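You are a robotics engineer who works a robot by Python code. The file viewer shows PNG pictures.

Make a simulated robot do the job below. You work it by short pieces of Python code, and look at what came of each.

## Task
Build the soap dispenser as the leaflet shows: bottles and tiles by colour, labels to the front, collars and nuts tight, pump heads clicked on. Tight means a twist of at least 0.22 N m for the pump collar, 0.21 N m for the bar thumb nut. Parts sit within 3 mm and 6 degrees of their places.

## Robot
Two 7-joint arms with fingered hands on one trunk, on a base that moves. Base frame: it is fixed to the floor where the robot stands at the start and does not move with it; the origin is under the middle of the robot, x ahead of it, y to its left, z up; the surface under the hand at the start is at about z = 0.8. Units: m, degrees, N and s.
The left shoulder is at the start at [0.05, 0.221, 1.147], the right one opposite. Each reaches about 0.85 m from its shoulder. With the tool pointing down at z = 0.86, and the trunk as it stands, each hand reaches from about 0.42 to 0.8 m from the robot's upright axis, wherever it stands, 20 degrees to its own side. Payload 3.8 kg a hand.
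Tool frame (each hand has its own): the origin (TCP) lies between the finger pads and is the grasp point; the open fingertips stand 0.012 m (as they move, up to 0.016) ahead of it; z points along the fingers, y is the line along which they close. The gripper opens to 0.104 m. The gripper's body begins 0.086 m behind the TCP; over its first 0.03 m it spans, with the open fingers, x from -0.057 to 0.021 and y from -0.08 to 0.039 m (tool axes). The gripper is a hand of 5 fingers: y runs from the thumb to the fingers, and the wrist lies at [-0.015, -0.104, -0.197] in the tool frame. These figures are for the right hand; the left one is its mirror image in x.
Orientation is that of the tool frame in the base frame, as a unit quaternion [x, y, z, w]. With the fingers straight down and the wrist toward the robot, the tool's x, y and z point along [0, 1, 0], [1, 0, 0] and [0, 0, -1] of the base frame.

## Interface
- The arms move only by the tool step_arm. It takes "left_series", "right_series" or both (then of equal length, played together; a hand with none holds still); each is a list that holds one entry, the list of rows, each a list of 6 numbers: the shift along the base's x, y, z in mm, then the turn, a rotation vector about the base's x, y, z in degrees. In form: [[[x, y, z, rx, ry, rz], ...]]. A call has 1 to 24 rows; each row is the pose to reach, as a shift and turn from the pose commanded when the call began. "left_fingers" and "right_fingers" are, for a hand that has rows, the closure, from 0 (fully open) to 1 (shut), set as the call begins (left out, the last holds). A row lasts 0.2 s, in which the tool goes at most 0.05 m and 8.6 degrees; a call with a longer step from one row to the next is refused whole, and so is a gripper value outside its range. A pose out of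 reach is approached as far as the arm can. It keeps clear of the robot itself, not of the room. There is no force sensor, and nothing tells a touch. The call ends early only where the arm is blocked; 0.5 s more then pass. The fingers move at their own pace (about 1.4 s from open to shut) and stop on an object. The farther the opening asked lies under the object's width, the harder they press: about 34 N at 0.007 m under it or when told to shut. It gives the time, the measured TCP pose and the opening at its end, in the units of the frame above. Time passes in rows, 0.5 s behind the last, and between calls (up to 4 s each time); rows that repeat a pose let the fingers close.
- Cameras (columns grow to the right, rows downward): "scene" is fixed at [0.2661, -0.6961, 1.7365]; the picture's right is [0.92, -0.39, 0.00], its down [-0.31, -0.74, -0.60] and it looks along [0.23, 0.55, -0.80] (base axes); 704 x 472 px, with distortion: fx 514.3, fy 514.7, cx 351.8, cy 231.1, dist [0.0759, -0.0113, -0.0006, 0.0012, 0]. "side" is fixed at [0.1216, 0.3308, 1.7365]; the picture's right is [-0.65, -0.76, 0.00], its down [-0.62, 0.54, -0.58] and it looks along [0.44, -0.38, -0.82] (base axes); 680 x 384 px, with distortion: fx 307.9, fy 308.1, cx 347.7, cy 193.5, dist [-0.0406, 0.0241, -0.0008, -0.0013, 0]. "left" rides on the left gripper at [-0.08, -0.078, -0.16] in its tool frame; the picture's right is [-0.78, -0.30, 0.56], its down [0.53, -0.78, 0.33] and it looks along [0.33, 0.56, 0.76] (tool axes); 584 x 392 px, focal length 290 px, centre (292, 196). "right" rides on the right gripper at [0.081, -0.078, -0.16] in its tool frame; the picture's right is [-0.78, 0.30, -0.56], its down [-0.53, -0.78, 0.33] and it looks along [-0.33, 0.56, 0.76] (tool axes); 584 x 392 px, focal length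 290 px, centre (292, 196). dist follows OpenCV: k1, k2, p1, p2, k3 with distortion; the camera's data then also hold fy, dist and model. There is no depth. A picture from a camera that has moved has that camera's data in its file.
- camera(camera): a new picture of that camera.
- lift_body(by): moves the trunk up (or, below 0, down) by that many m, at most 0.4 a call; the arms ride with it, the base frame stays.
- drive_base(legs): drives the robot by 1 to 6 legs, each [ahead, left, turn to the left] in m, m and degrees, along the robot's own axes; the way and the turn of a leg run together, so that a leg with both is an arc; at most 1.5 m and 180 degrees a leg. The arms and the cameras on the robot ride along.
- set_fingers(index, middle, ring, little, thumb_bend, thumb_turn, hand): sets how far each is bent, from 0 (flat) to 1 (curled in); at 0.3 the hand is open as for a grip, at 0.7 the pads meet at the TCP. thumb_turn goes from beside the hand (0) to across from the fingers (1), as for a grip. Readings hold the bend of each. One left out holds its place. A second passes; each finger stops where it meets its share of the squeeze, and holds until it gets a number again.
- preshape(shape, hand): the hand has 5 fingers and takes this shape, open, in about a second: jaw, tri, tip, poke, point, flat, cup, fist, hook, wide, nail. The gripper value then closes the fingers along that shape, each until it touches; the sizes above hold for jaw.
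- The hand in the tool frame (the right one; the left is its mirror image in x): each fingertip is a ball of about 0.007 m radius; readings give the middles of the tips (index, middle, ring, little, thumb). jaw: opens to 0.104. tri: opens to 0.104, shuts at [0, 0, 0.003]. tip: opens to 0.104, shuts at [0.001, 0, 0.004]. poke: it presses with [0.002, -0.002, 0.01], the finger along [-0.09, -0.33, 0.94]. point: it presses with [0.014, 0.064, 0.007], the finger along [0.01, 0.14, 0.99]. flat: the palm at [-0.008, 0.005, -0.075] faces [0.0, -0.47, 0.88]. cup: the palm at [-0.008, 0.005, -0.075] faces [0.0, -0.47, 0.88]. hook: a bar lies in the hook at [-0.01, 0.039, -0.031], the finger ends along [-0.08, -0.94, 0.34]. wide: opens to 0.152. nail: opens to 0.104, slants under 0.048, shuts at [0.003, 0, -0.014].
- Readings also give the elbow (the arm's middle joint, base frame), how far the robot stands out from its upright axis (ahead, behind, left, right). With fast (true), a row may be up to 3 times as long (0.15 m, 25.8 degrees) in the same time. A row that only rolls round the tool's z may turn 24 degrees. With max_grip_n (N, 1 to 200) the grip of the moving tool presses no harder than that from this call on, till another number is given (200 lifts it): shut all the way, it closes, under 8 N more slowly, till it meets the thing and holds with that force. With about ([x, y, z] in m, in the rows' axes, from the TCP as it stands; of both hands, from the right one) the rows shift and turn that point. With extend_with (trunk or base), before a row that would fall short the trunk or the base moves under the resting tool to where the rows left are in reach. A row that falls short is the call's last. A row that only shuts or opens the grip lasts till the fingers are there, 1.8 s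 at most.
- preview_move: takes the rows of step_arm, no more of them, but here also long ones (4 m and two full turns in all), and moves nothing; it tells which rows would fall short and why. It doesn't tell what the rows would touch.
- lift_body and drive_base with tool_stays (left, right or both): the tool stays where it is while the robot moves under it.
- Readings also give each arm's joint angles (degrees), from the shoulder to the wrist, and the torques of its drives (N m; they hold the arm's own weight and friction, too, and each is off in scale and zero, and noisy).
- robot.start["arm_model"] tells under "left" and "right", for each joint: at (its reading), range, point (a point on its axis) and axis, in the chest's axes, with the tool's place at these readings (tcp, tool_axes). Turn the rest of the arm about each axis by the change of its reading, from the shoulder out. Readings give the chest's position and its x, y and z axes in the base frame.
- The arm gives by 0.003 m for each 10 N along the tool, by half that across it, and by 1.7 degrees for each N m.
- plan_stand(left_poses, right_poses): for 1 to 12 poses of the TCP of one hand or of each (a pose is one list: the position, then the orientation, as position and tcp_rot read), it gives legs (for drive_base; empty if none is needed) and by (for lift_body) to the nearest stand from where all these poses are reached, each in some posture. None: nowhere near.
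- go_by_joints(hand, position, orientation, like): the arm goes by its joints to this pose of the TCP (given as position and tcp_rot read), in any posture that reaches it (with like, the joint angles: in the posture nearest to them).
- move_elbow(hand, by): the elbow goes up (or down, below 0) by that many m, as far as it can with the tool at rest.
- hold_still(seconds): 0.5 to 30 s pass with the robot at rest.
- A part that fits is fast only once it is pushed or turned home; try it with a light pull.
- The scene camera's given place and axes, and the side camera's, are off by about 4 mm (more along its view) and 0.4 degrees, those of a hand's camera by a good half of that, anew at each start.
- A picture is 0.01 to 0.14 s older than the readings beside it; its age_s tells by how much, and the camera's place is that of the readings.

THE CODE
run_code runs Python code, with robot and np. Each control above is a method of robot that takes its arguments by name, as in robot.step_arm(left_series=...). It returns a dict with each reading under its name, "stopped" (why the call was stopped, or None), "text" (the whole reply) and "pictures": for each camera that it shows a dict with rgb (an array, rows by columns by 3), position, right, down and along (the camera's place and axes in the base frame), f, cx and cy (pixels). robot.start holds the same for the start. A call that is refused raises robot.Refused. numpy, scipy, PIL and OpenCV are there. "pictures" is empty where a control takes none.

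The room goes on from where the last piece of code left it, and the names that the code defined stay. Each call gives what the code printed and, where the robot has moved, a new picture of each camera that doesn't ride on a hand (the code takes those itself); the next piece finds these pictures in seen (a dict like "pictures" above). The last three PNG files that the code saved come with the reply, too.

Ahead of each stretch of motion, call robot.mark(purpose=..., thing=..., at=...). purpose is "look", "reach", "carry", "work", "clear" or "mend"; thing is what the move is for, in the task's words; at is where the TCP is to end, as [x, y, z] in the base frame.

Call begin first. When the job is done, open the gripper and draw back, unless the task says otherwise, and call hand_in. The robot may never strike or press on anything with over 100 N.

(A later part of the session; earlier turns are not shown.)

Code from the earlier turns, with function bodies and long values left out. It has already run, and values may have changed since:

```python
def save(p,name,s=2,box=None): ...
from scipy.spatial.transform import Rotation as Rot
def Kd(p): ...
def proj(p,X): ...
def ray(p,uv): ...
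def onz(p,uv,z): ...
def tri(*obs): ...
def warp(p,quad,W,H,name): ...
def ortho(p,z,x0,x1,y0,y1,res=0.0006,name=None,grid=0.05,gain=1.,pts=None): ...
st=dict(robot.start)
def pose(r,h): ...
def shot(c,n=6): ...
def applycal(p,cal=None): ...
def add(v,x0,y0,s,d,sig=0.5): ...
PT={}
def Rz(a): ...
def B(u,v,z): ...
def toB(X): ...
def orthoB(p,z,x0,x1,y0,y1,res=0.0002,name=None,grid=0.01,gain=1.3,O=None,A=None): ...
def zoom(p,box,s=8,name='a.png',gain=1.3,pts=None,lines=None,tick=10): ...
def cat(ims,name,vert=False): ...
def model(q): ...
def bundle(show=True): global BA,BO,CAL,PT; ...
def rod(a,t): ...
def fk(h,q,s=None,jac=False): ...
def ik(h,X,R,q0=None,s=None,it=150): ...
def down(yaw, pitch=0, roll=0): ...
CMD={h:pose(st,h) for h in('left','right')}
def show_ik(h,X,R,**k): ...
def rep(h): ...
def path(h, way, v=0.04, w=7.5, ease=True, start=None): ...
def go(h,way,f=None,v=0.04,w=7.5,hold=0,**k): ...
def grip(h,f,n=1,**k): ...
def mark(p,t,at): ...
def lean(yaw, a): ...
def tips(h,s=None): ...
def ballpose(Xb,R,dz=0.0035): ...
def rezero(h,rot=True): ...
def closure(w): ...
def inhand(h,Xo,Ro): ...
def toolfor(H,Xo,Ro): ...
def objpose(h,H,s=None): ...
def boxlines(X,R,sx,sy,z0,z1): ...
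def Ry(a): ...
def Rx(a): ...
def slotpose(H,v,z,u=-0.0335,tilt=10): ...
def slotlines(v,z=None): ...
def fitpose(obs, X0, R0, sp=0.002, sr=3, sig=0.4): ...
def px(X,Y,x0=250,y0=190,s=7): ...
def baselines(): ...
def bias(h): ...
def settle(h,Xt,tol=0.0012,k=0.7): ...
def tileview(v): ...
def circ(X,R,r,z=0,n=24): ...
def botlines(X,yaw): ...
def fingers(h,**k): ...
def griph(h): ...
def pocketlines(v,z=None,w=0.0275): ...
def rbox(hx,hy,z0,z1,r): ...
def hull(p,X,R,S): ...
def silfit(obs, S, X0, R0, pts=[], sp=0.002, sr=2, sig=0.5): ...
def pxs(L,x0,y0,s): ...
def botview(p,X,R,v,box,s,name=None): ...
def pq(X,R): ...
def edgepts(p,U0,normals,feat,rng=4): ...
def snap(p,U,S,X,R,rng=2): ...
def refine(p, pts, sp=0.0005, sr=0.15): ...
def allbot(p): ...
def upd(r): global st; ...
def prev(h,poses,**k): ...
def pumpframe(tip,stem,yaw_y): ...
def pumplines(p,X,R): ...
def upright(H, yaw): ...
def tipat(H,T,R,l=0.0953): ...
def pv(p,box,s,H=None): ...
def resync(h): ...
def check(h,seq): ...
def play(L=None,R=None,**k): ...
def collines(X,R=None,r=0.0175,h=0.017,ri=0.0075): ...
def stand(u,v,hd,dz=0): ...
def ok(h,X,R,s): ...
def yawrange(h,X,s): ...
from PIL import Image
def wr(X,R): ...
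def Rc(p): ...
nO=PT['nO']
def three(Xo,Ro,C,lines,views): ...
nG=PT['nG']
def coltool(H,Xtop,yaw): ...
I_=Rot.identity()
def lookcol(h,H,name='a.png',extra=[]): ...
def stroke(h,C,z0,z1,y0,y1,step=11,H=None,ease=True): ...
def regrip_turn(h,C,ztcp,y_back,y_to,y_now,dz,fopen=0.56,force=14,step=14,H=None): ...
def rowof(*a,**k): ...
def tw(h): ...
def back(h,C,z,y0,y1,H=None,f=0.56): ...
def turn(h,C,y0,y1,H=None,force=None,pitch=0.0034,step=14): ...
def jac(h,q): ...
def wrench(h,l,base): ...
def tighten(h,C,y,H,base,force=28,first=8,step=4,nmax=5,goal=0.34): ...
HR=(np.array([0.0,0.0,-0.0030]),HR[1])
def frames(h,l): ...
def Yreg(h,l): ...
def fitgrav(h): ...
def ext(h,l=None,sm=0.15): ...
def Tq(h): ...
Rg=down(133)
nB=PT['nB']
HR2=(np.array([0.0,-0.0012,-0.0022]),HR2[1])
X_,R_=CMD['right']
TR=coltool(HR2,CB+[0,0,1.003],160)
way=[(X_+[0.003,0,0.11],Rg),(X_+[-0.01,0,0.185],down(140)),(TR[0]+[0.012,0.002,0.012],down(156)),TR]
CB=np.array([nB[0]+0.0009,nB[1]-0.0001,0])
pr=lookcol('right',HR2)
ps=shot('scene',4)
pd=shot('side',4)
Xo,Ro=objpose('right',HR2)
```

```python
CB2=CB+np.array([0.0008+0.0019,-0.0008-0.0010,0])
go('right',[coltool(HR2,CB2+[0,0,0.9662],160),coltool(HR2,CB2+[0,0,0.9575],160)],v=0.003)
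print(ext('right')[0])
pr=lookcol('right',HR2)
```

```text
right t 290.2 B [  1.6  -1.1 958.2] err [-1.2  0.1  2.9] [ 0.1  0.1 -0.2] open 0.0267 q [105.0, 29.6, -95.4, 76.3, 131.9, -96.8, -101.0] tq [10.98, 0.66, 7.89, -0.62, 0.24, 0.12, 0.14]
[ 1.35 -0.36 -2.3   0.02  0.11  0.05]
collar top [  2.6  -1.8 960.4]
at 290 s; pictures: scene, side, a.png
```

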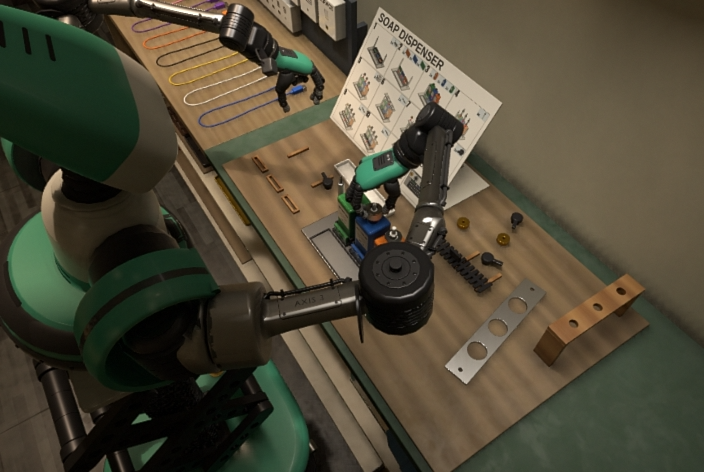

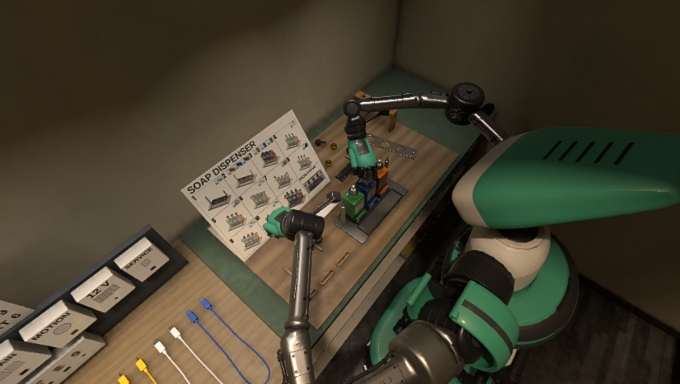

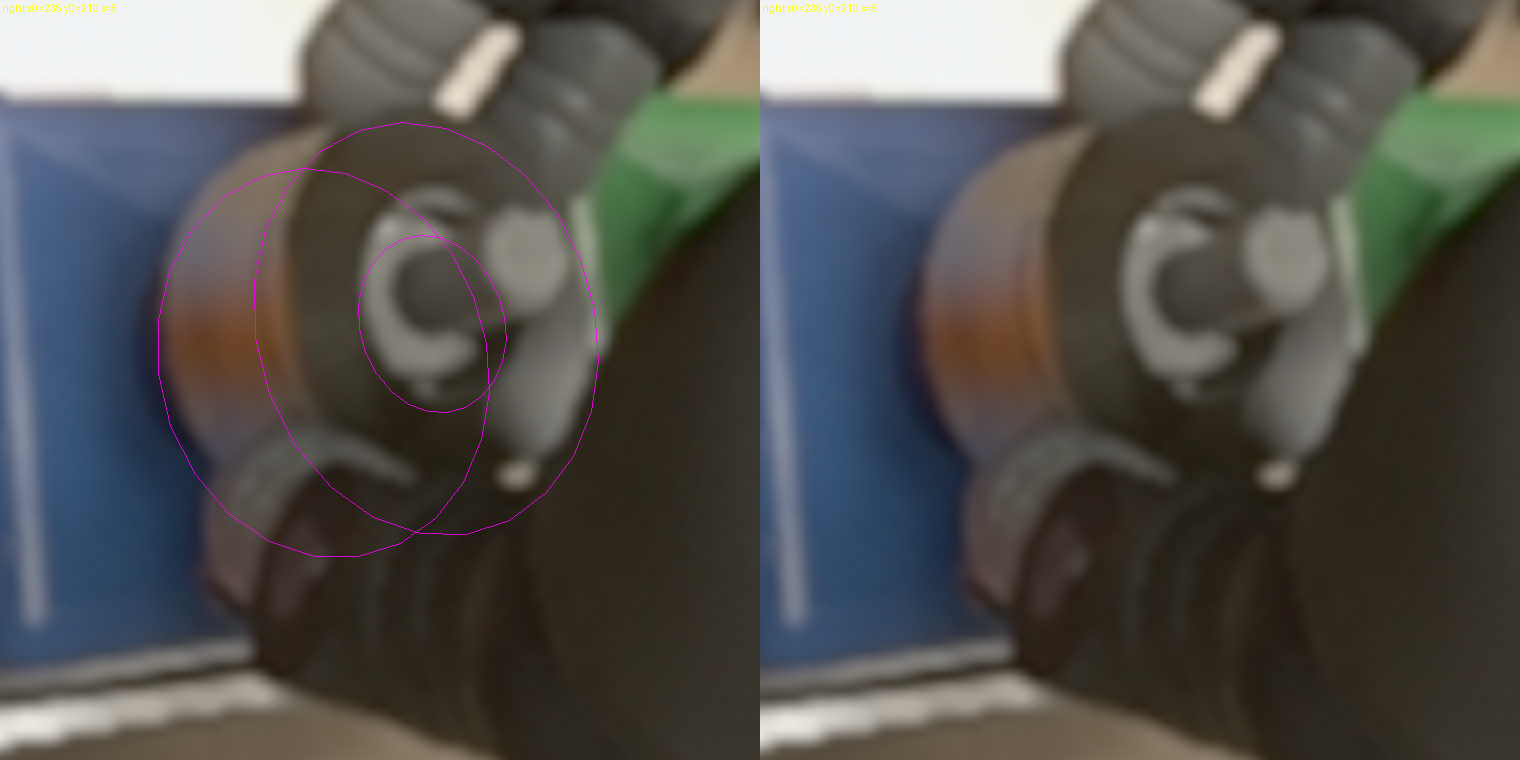

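```python
X_,R_=CMD['right']; print((X_-nB)*1000)
CB=np.array([X_[0]-0.0004,X_[1]+0.0002,0])
mark('carry','collar onto the blue bottle',CB+[0,0,0.953])
go('right',[(CB+[0,0,0.9526],R_)],v=0.002)
print(ext('right')[0])
pr=lookcol('right',HR)
```

```text
[ 2.4724 -1.4896 11.2712]
right t 291.1 B [  0.4  -0.  956.3] err [-2.2  0.8  3.7] [ 0.1 -0.1 -0.2] open 0.0263 q [104.7, 29.6, -95.4, 76.6, 131.7, -96.5, -100.9] tq [10.23, 0.94, 7.4, -0.53, 0.17, 0.37, 0.04]
[ 1.47  0.19 -4.54  0.14  0.16  0.05]
collar top [  0.4  -0.  959.3]
at 291 s; pictures: scene, side, a.png
```

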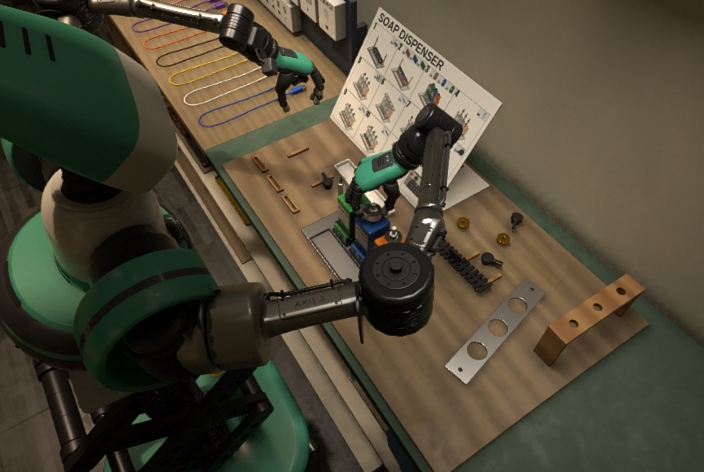

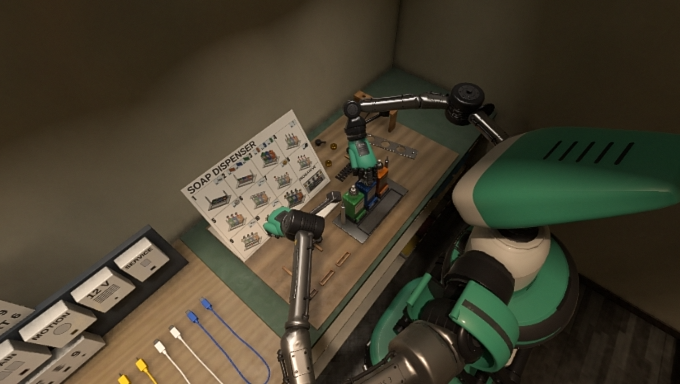

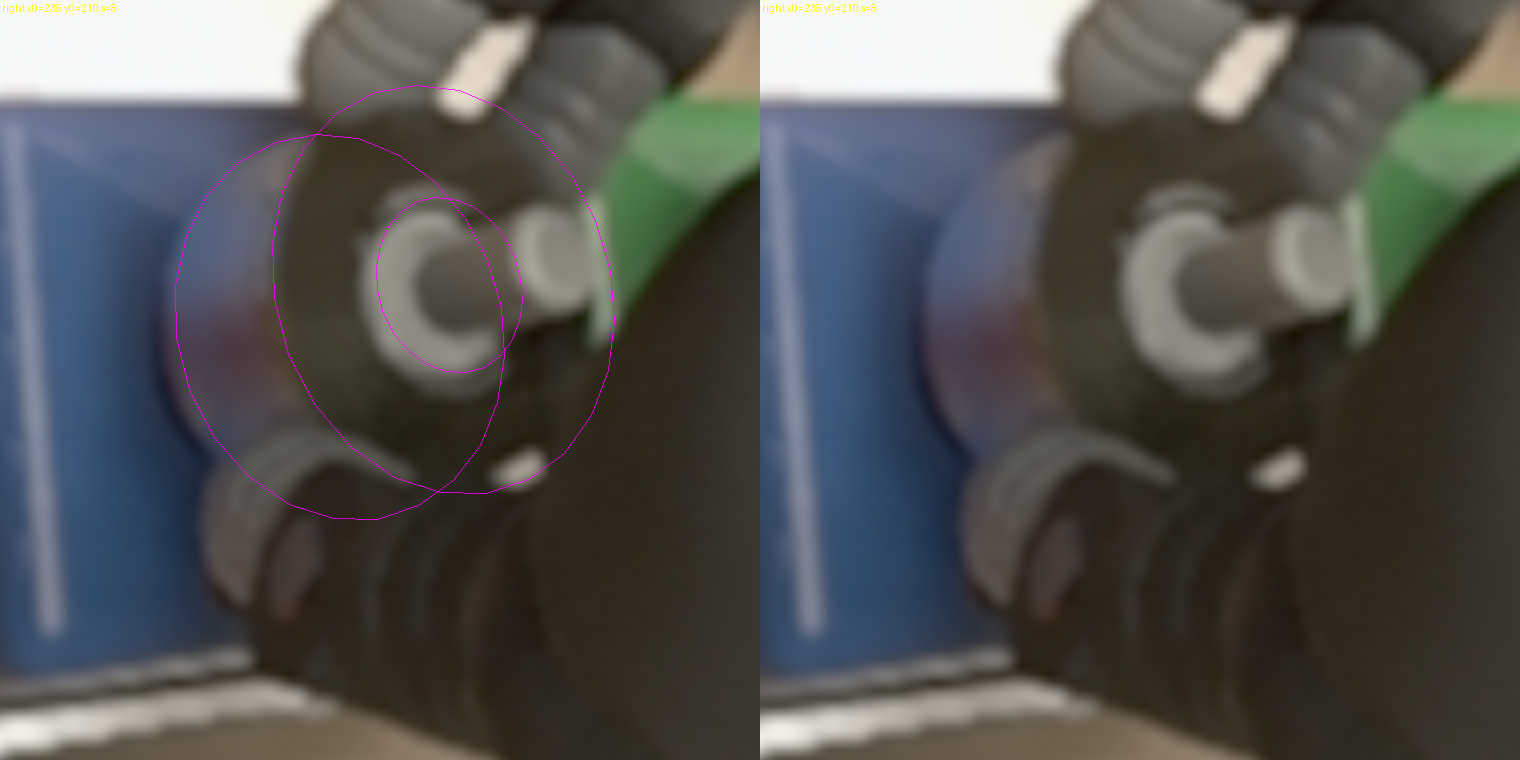

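```python
mark('work','screw the collar on the blue bottle',CMD['right'][0]-[0,0,0.01])
X_,R_=CMD['right']
CB=np.array([nB[0]+0.0008,nB[1]-0.0005,0])
rows=stroke('right',CB,X_[2],X_[2]-0.0016,160,-85,step=14,H=HR)
off=np.r_[(X_-CB)[:2],0]
rows=[(x+off*max(0,1-(i+1)/5),r_) for i,(x,r_) in enumerate(rows)]
play(R=rows); Tq('right')
pr=lookcol('right',HR)
```

```text
right t 295.4 B [  1.   -1.5 953.4] err [-0.  -1.4  2.4] [-0.1 -0.2 -0.3] open 0.0268 q [125.8, 11.5, -117.9, 90.6, 107.1, -105.5, 163.9] tq [9.46, 2.22, 6.69, -1.92, 0.25, -0.06, 0.13]
   T -0.12 (lag -0.18, tq -0.07) F [-1.33  0.36 -2.59] thumb [  1.4 -22.4] idx [ 9.4 17. ] mid [-9.7 19.4]
collar top [  1.   -1.5 956.4]
at 295 s; pictures: scene, side, a.png
```

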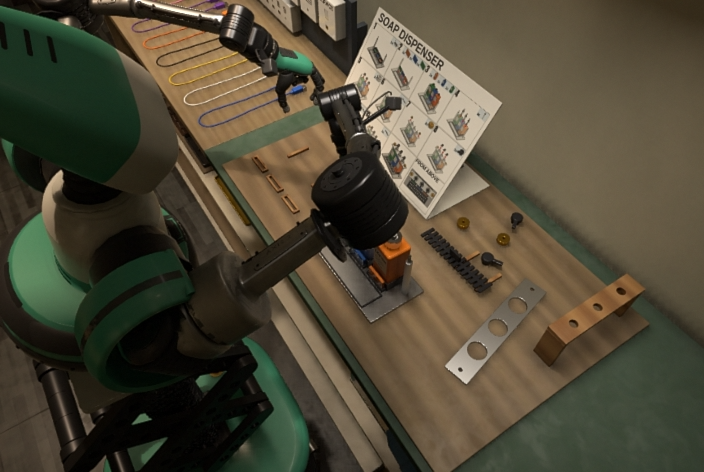

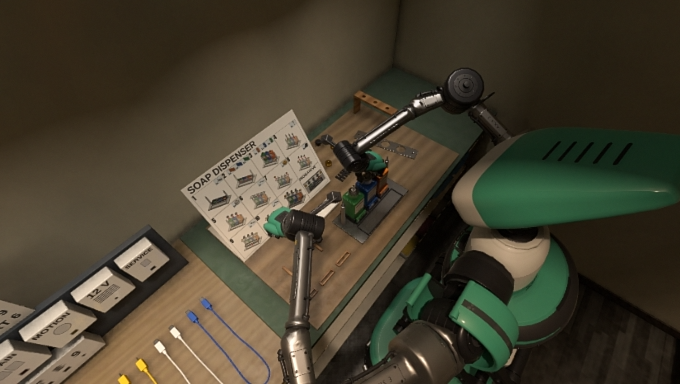

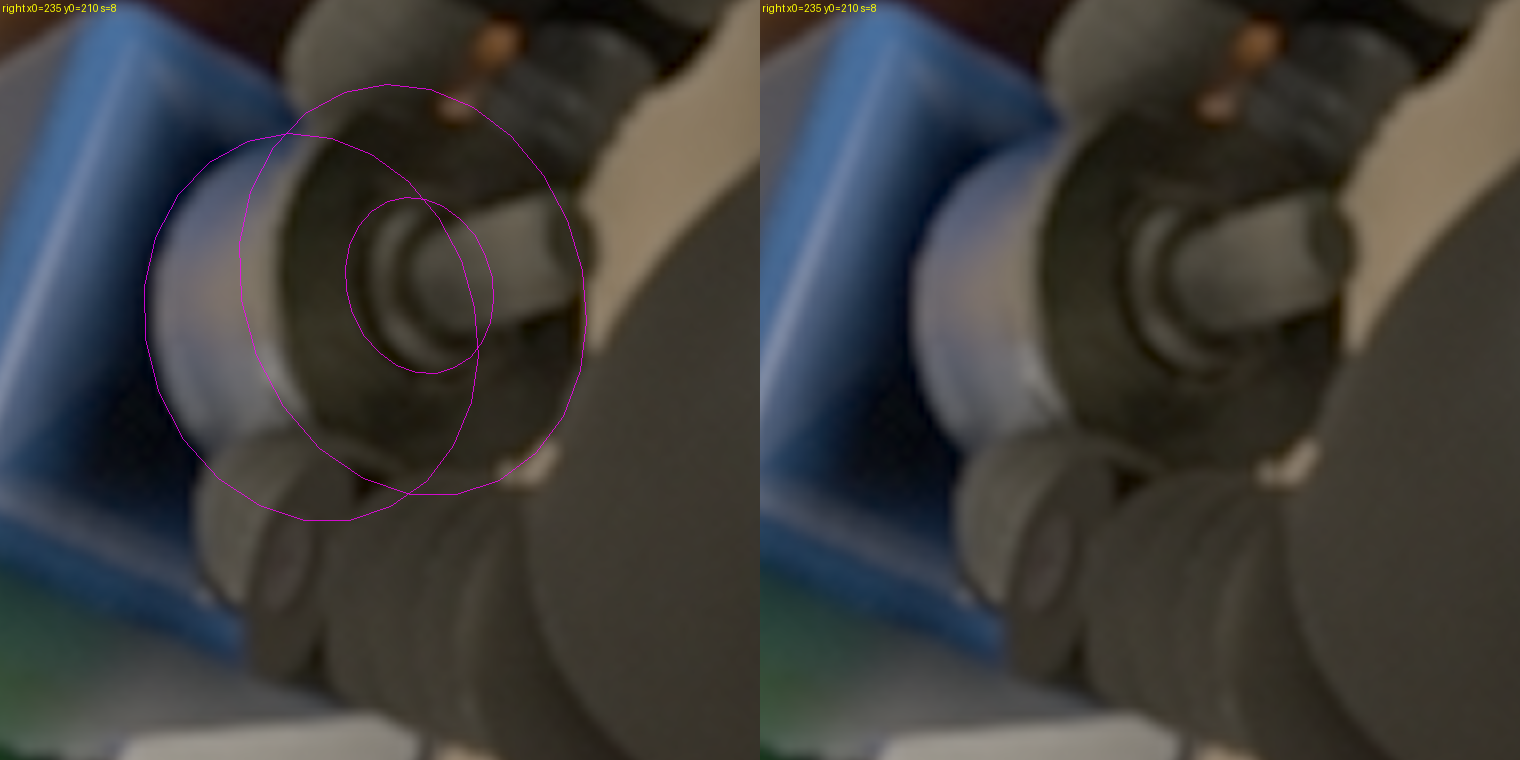

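```python
pp=[]
for z_ in (0.9515,0.9490,0.9466):
    back('right',CB,z_,-85,160,HR)
    turn('right',CB,160,-85,HR,force=14); T_=Tq('right'); pp.append(shot('right',3))
    if T_>0.15: break
cat([zoom(p_,(245,212,325,290),7,'a.png',gain=2.0) for p_ in pp],'a.png')
```

```text
right t 300.3 B [  0.9  -0.7 951.7] err [-0.3 -0.6  0.2] [0.2 0.1 0. ] open 0.0463 q [106.7, 29.3, -99.7, 76.5, 134.3, -94.5, -103.2] tq [11.79, 1.05, 9.14, 0.1, 0.62, 0.03, 0.27]
right t 305.2 B [  0.6   1.7 949.8] err [-1.   1.7  0.6] [ 0.  -0.2 -0.1] open 0.0266 q [124.1, 11.8, -117.3, 90.6, 105.8, -105.5, 164.1] tq [10.6, 1.58, 7.89, -2.33, 0.01, -0.55, 0.18]
   yaw -85 (-0.07, [0.01, -0.55, 0.18], 0.0266)
   T -0.07 (lag -0.04, tq -0.09) F [-1.47  0.91  1.38] thumb [  0.1 -20.9] idx [ 8.9 20.3] mid [-9.4 19.9]
right t 310.1 B [  0.9   0.  948.8] err [-0.4  0.1 -0.2] [0.  0.2 0. ] open 0.0453 q [105.9, 29.1, -98.8, 76.3, 133.3, -94.9, -102.6] tq [12.11, 0.49, 8.66, 0.1, 0.53, -0.05, 0.26]
right t 315.6 B [  1.5  -0.3 946.8] err [ 0.3 -0.1  0.1] [-0.2 -0.1 -0.1] open 0.0245 q [125.4, 10.6, -119.7, 90.3, 107.4, -103.8, 163.5] tq [10.77, 2.07, 7.06, -3.03, -0.03, -0.81, 0.27]
   yaw -85 (-0.07, [-0.03, -0.81, 0.27], 0.0245)
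   T -0.00 (lag -0.04, tq 0.04) F [-0.93 -0.41  1.73] thumb [ -0.7 -21.4] idx [ 9.7 18.6] mid [-9.7 18.7]
right t 320.6 B [  2.    0.1 946.4] err [ 0.7  0.4 -0.2] [0.  0.2 0.2] open 0.0457 q [106.1, 28.9, -99.9, 76.1, 133.8, -94.3, -103.4] tq [12.18, 0.36, 8.64, 0.11, 0.54, 0.06, 0.26]
right t 325.9 B [ -0.6   0.6 945.3] err [-2.   0.4  1. ] [-0.   0.1  0. ] open 0.0252 q [125.1, 11.5, -118.5, 90.9, 106.9, -104.6, 163.9] tq [9.94, 2.54, 7.16, -3.12, -0.06, -0.26, 0.16]
   yaw -85 (0.04, [-0.06, -0.26, 0.16], 0.0252)
   T 0.00 (lag 0.02, tq -0.02) F [ 0.39  0.66 -0.8 ] thumb [  0.6 -22. ] idx [ 9.4 19.6] mid [-8.8 18.9]
at 326 s; pictures: scene, side, a.png
```

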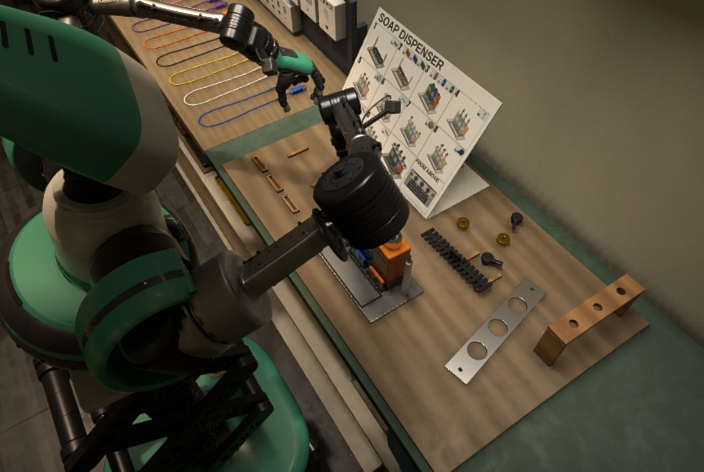

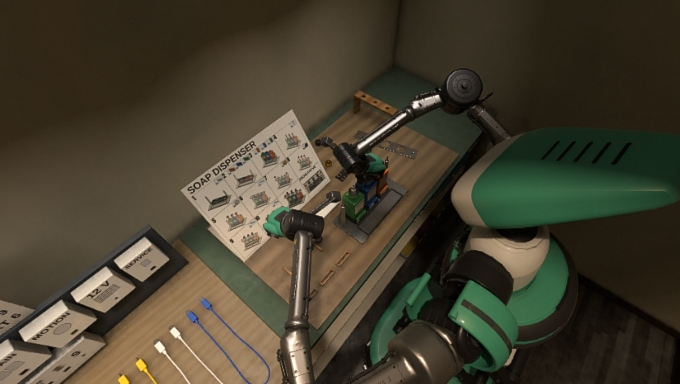

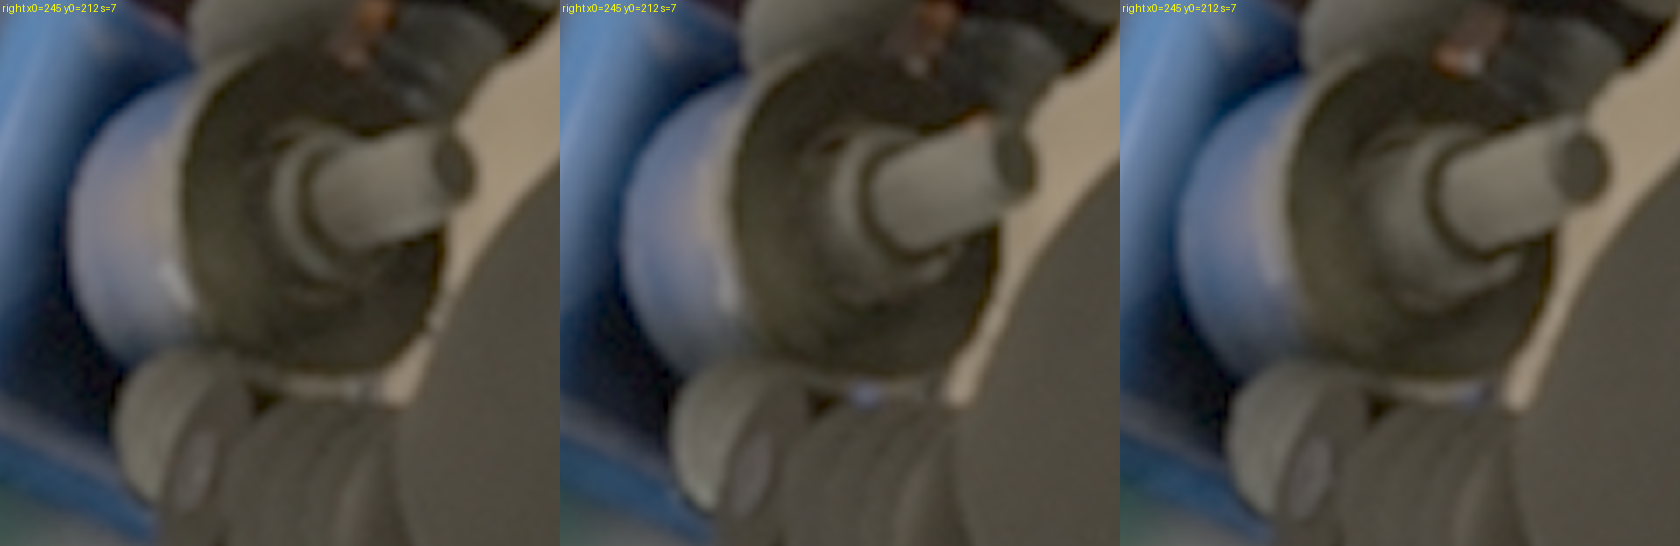

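```python
back('right',CB,0.9448,-85,160,HR)
turn('right',CB,160,75,HR,force=15); y_=75; T_=Tq('right')
while y_>-80 and T_<0.36:
    d_=20 if T_<0.10 else (10 if T_<0.25 else 6)
    turn('right',CB,y_,y_-d_,HR,step=7); y_-=d_; T_=Tq('right')
    if abs(st['right_fingertips'][4][0])>0.0042: break
print(y_)
pr=lookcol('right',HR)
```

```text
right t 330.9 B [  0.9  -0.1 944.7] err [-0.4  0.  -0.1] [0.2 0.1 0. ] open 0.0455 q [105.8, 29.3, -99.5, 76.7, 133.4, -94.0, -103.0] tq [12.24, 0.37, 8.73, 0.25, 0.54, 0.06, 0.27]
right t 333.8 B [  0.2  -0.1 944.7] err [-1.1 -0.1  0.7] [ 0.1  0.1 -0.1] open 0.0249 q [124.3, 52.5, -117.0, 114.7, 107.6, -41.4, -10.4] tq [9.3, -0.26, 10.43, -1.57, 0.27, 1.09, 0.22]
   yaw 75 (-0.06, [0.27, 1.09, 0.22], 0.0249)
   T -0.05 (lag -0.04, tq -0.06) F [-0.54 -1.72  3.54] thumb [  0.5 -21.8] idx [ 9.4 18.7] mid [-9.7 18.6]
right t 334.8 B [  1.5  -0.8 944.7] err [ 0.3 -0.6  0.9] [ 0.  -0.3 -0. ] open 0.0249 q [132.6, 50.6, -124.8, 121.6, 86.6, -38.7, 28.3] tq [9.03, -1.41, 9.16, -1.88, -0.09, 0.97, 0.32]
   yaw 55 (-0.02, [-0.09, 0.97, 0.32], 0.0249)
   T 0.08 (lag -0.01, tq 0.17) F [-1.14 -1.98  3.42] thumb [  0.5 -21.8] idx [ 9.4 18.7] mid [-9.7 18.6]
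right t 335.9 B [  2.   -0.7 943.8] err [ 0.8 -0.4  0.2] [0.1 0.1 0.1] open 0.0248 q [133.3, 46.9, -125.2, 125.3, 69.9, -47.5, 62.8] tq [8.9, -0.79, 9.07, -1.91, -0.18, 0.52, 0.22]
   yaw 35 (0.08, [-0.18, 0.52, 0.22], 0.0248)
   T 0.02 (lag 0.05, tq -0.01) F [-2.24 -3.    4.91] thumb [  0.5 -21.8] idx [ 9.4 18.7] mid [-9.7 18.6]
right t 336.8 B [  2.5  -0.7 944.1] err [ 1.3 -0.3  0.7] [0.4 0.1 0.2] open 0.0244 q [133.1, 41.1, -123.5, 126.1, 65.7, -60.5, 87.9] tq [8.75, -0.23, 9.1, -3.28, -0.38, 0.06, 0.43]
   yaw 15 (0.21, [-0.38, 0.06, 0.43], 0.0244)
   T 0.20 (lag 0.12, tq 0.27) F [-0.7  -0.97  4.35] thumb [ -3.3 -22.1] idx [ 9.4 17.7] mid [-9.7 18.6]
right t 338.1 B [  2.5  -0.6 943.6] err [ 1.3 -0.2  0.3] [0.2 0.3 0.5] open 0.024 q [132.2, 37.5, -122.1, 125.1, 66.6, -67.3, 97.9] tq [8.36, -0.1, 7.82, -2.82, -0.22, 0.02, 0.54]
   yaw 5 (0.51, [-0.22, 0.02, 0.54], 0.024)
   T 0.32 (lag 0.30, tq 0.35) F [-0.58 -0.49  1.59] thumb [ -3.5 -21.1] idx [ 9.4 17.7] mid [-9.7 18.6]
right t 338.9 B [  2.4  -0.4 943.6] err [1.2 0.  0.3] [0.3 0.2 0.8] open 0.0237 q [132.3, 35.0, -122.1, 124.1, 68.0, -70.3, 103.6] tq [8.27, 0.18, 7.4, -3.27, -0.31, -0.09, 0.74]
   yaw -1 (0.84, [-0.31, -0.09, 0.74], 0.0237)
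   T 0.53 (lag 0.49, tq 0.57) F [0.55 0.29 0.25] thumb [ -2.1 -20.4] idx [ 9.6 18.1] mid [-8.7 18.8]
-1
collar top [  2.5  -0.4 946.6]
at 339 s; pictures: scene, side, a.png
```

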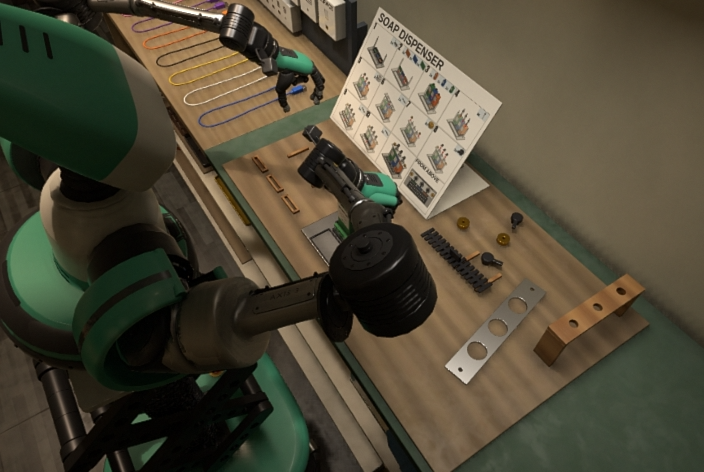

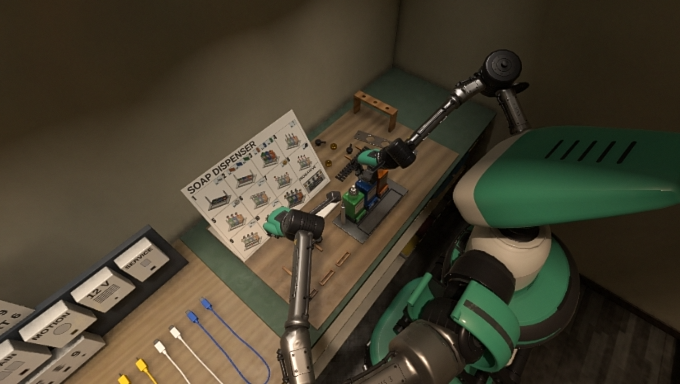

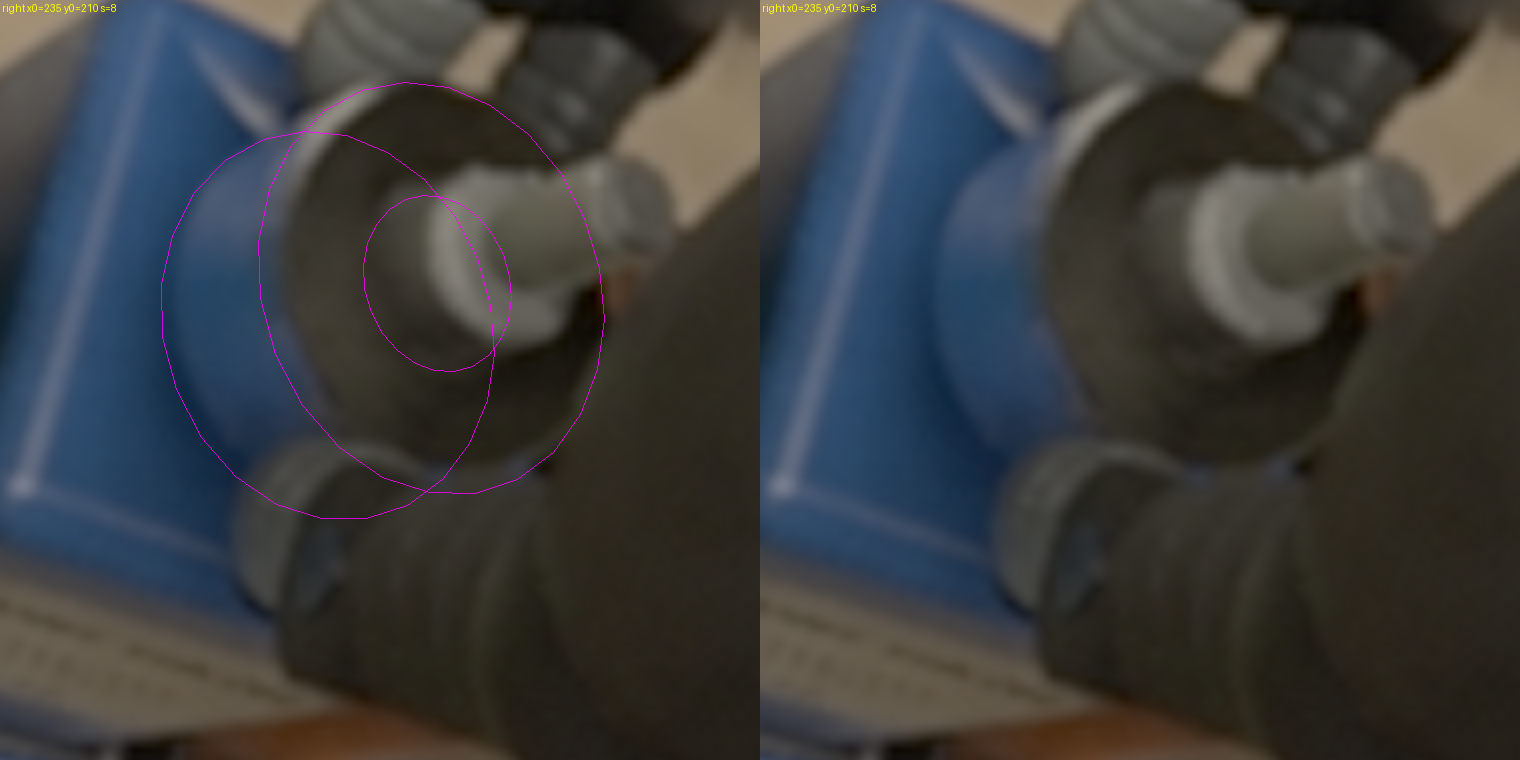

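```python
barN=PT['barN']; barF=PT['barF']; print(barN,barF,np.linalg.norm(barF-barN))
barC=(barN+barF)/2; bdir=np.degrees(np.arctan2(*(barF-barN)[1::-1])); print(barC,bdir,[np.round(toB(PT[k])*1000) for k in ('rk1','rk2','rk3')])
X_,R_=CMD['right']
Rg=down(bdir-90)
XH=np.array([barC[0],barC[1],0.875])
mark('reach','bar',[barC[0],barC[1],0.82])
way=[(X_+[0,0,0.055],R_),(B(0.05,-0.13,1.015),down(-25)),(XH+[-0.01,0.02,0.075],down(bdir-84)),(XH,Rg)]
rows=[(X_,R_)]+path('right',way,w=8.4)
play(R=rows,rf=0.47)
pr=shot('right',5); ps=shot('scene',4); pd=shot('side',4)
Image.fromarray(np.clip(pr['rgb'],0,255).astype(np.uint8)).resize((1460,980),Image.LANCZOS).save('b.png')
three(None,None,nB+[0,0,-0.04],lambda p_:sum([collines(np.array([n_[0],n_[1],0.948])) for n_ in (nG,nB,nO)],[]),((ps,7,(55,60)),(pd,10,(38,42))))
```

```text
[ 0.5951 -0.4188  0.8151] [ 0.8162 -0.3254  0.8159] 0.24001764058345654
[ 0.7056 -0.3721  0.8155] 22.88468742421336 [array([ 291., -370.,  908.]), array([ 231., -370.,  908.]), array([ 171., -370.,  908.])]
right t 343.3 B [ 105.9 -279.6  873.1] err [-0.5  0.9 -1.9] [0.1 0.  0.3] open 0.0549 q [114.9, 47.2, -123.0, 87.9, 68.5, -86.6, 119.9] tq [11.23, -0.39, 8.15, -1.14, -0.4, -0.24, 0.27]
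at 343 s; pictures: scene, side, b.png, a.png
```

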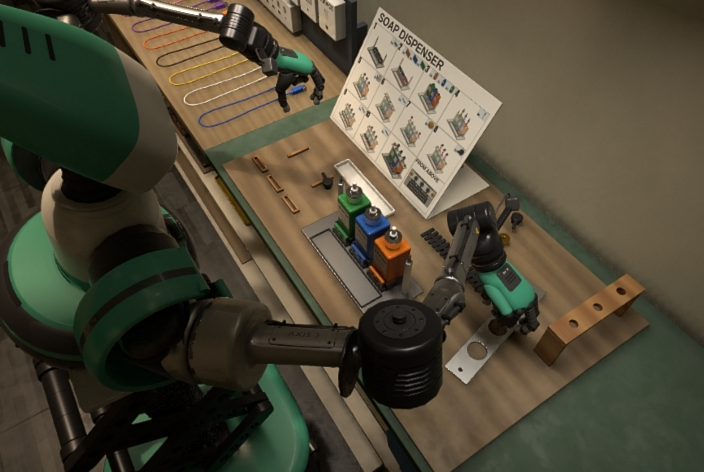

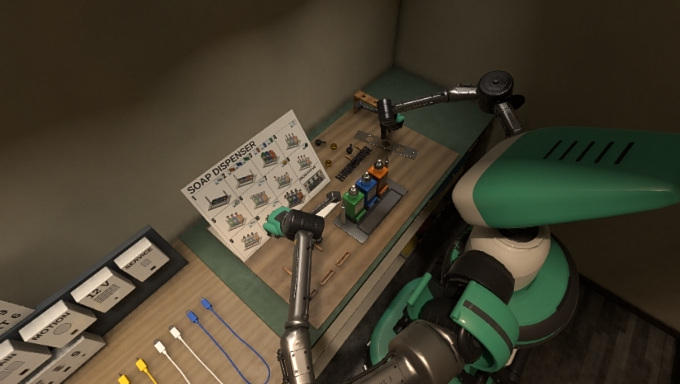

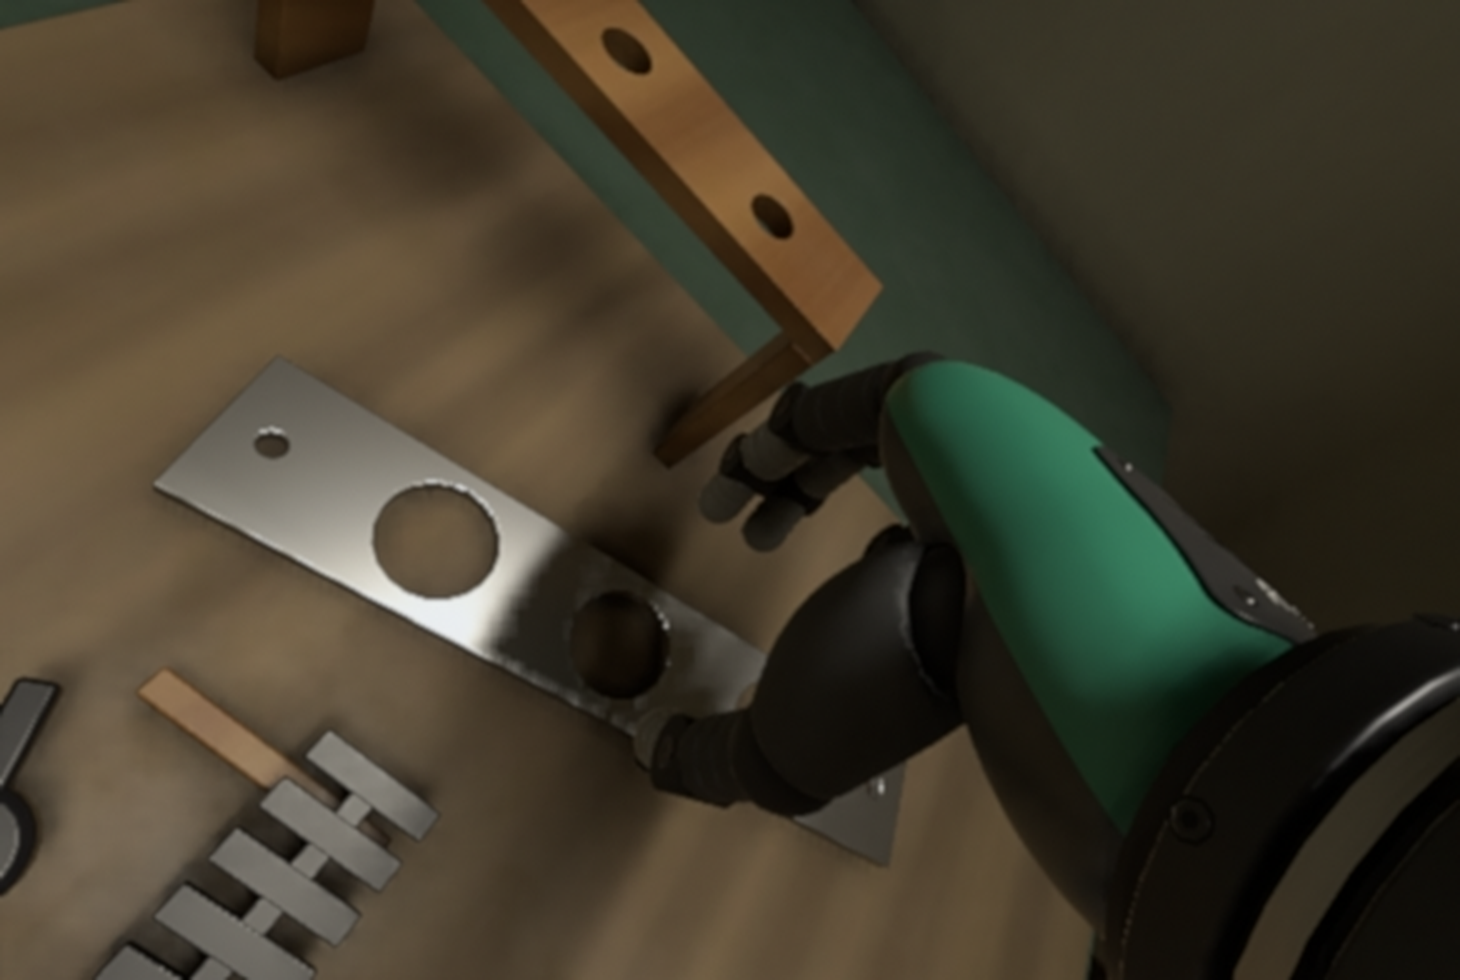

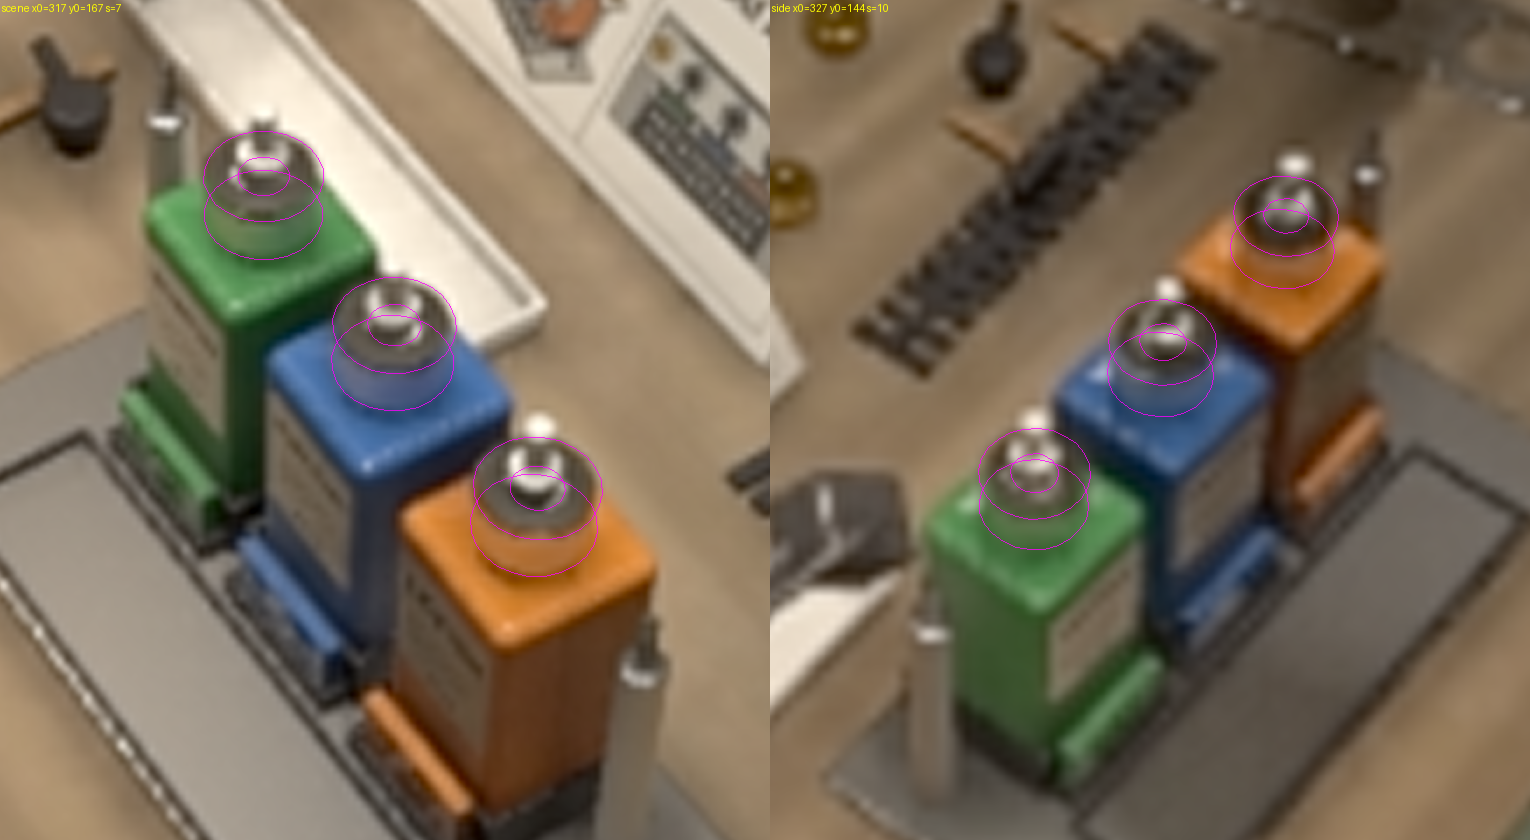

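```python
def bp(X,Y): return px(X,Y,0,0,2.5)
for nm,(a,b) in dict(cF1=(279,356),cF2=(153,486),cN=(888,866),hF=(272,443),hN=(877,788),b1=(436,540),b2=(618,645),b1L=(373,540),b1R=(499,540)).items():
    X=onz(pr,bp(a,b),0.8148); d=X-barC; ca,sa=np.cos(np.radians(bdir)),np.sin(np.radians(bdir))
    print(nm,np.round([ (d[0]*ca+d[1]*sa)*1000,(-d[0]*sa+d[1]*ca)*1000],1))
def barlines(X,R,L=0.139,W=0.023,t=0.004,rb=0.018,rs=0.0045):
    c=lambda z:np.array([X+R.apply([a*L,b*W,z]) for a,b in ((1,1),(1,-1),(-1,-1),(-1,1),(1,1))])
    out=[c(0),c(-t)]
    for x in (-0.0675,0,0.0675): out.append(circ(X+R.apply([x,0,0]),R,rb))
    for x in (-0.12,0.12): out.append(circ(X+R.apply([x,0,0]),R,rs))
    return out
Rb=Rot.from_euler('z',bdir,degrees=True); Xb=np.array([barC[0],barC[1],0.8148])
zoom(pr,(50,130,290,310),6,'a.png',gain=1.5,lines=barlines(Xb,Rb))
zoom(pr,(215,215,290,305),11,'b.png',gain=3);
```

```text
cF1 [135.3 -27.9]
cF2 [135.5  21.8]
cN [-132.6   21. ]
hF [121.4  -3.8]
hN [-120.1   -3.5]
b1 [69.9 -2.8]
b2 [ 2.4 -2.2]
b1L [84.7  6.6]
b1R [ 53.7 -13.1]
at 343 s; pictures: a.png, b.png
```

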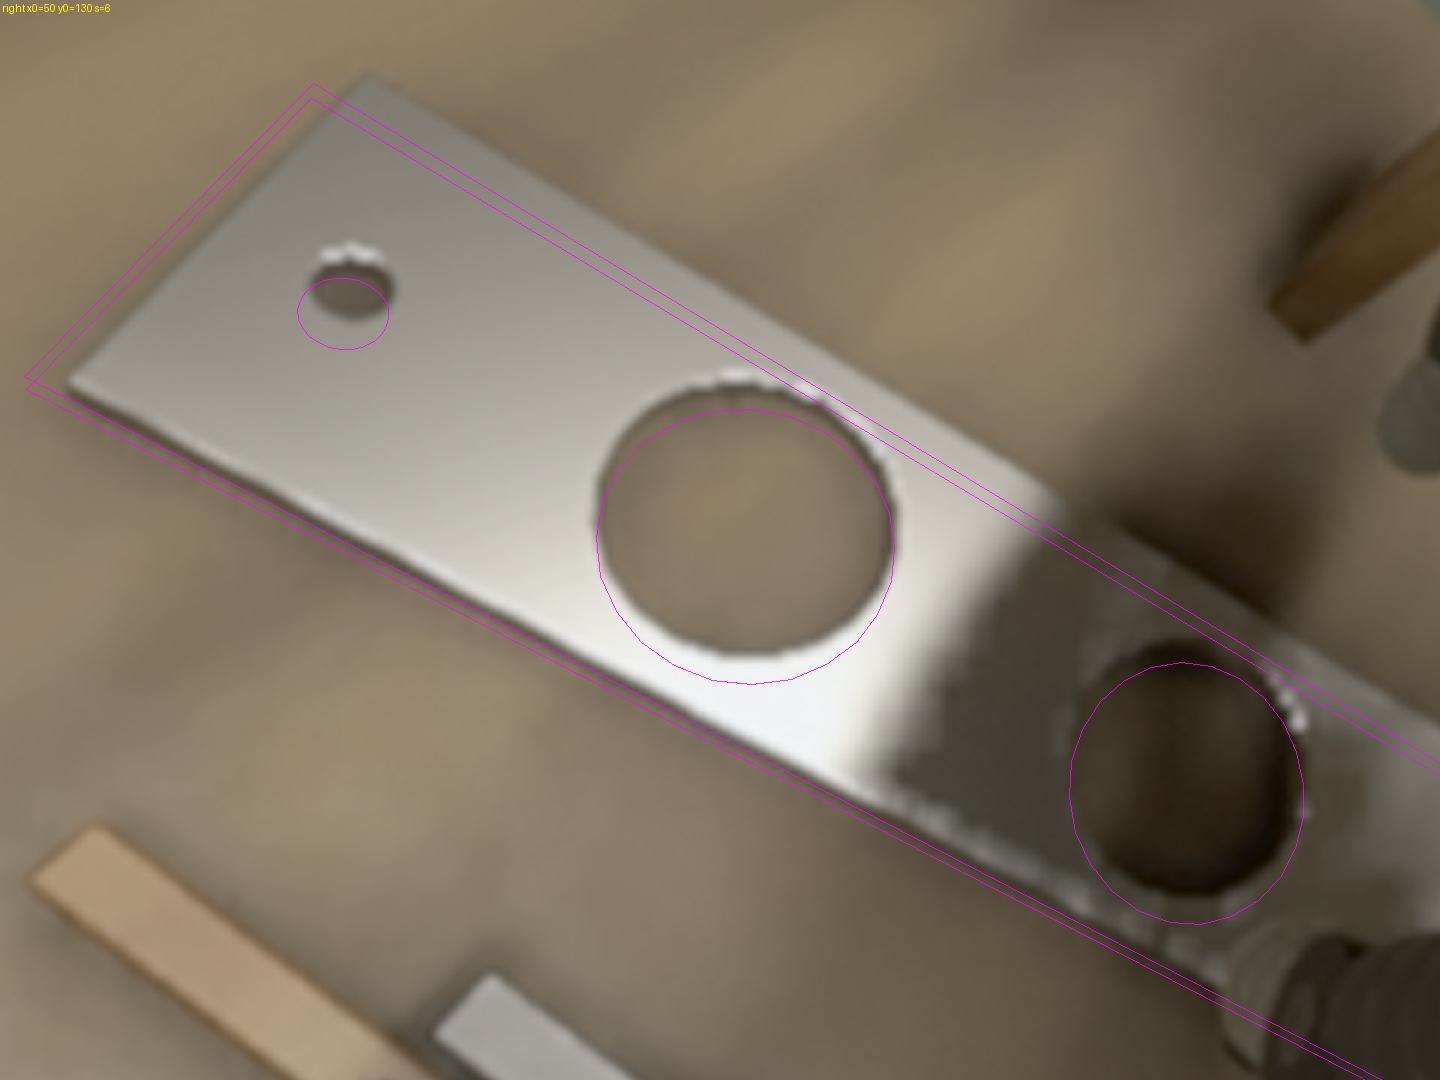

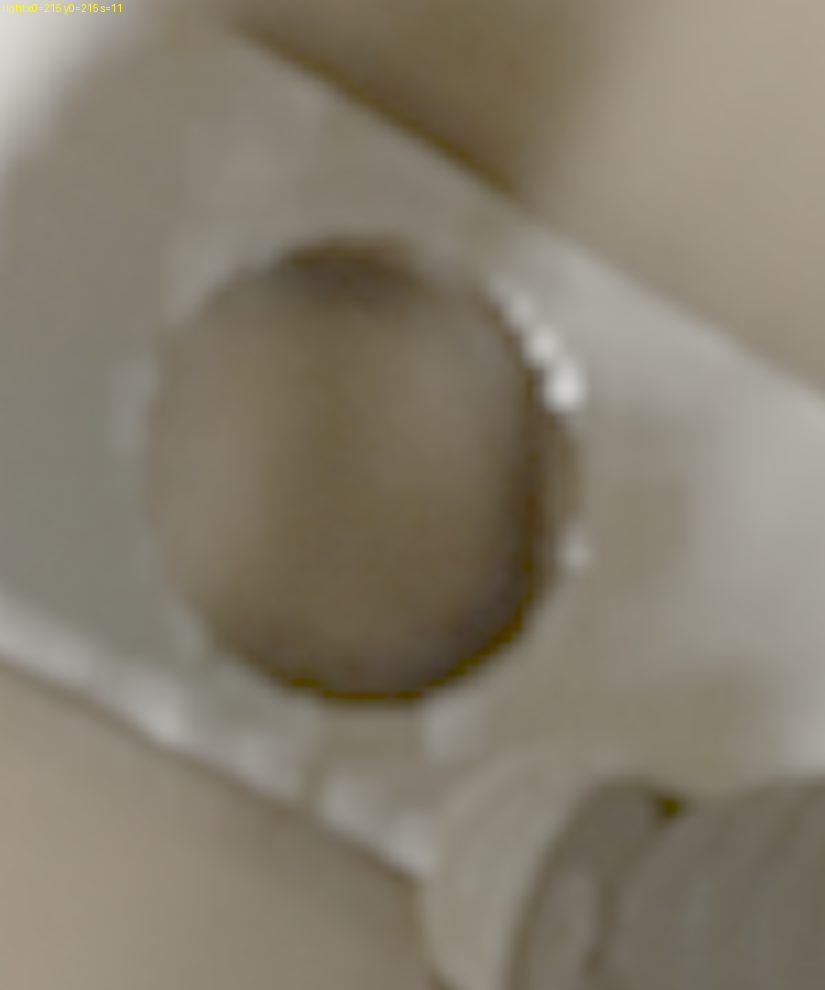

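```python
BL=dict(L=0.134,W=0.0248,t=0.004,rb=0.0185,rs=0.0042)
Xb2=Xb+Rb.apply([0.0012,-0.003,0])
a_=zoom(ps,(435,270,560,395),6,'a.png',gain=1.3,lines=barlines(Xb2,Rb,**BL))
b_=zoom(pd,(345,115,425,175),10,'a.png',gain=1.6,lines=barlines(Xb2,Rb,**BL))
cat([a_,b_],'a.png')
zoom(pr,(50,130,370,360),4,'b.png',gain=1.5,lines=barlines(Xb2,Rb,**BL));
Xt_,Rt_=pose(st,'right'); print('cam in tool',Rt_.inv().apply(pr['position']-Xt_)*1000)
print(st['right_fingertips'])
```

```text
cam in tool [  82.4254  -79.9373 -164.8702]
[[0.0088, 0.0341, 0.0036], [-0.0088, 0.0343, 0.004], [-0.0249, -0.0066, -0.0548], [-0.0361, -0.0096, -0.0621], [0.0003, -0.036, 0.0023]]
at 343 s; pictures: a.png, b.png
```

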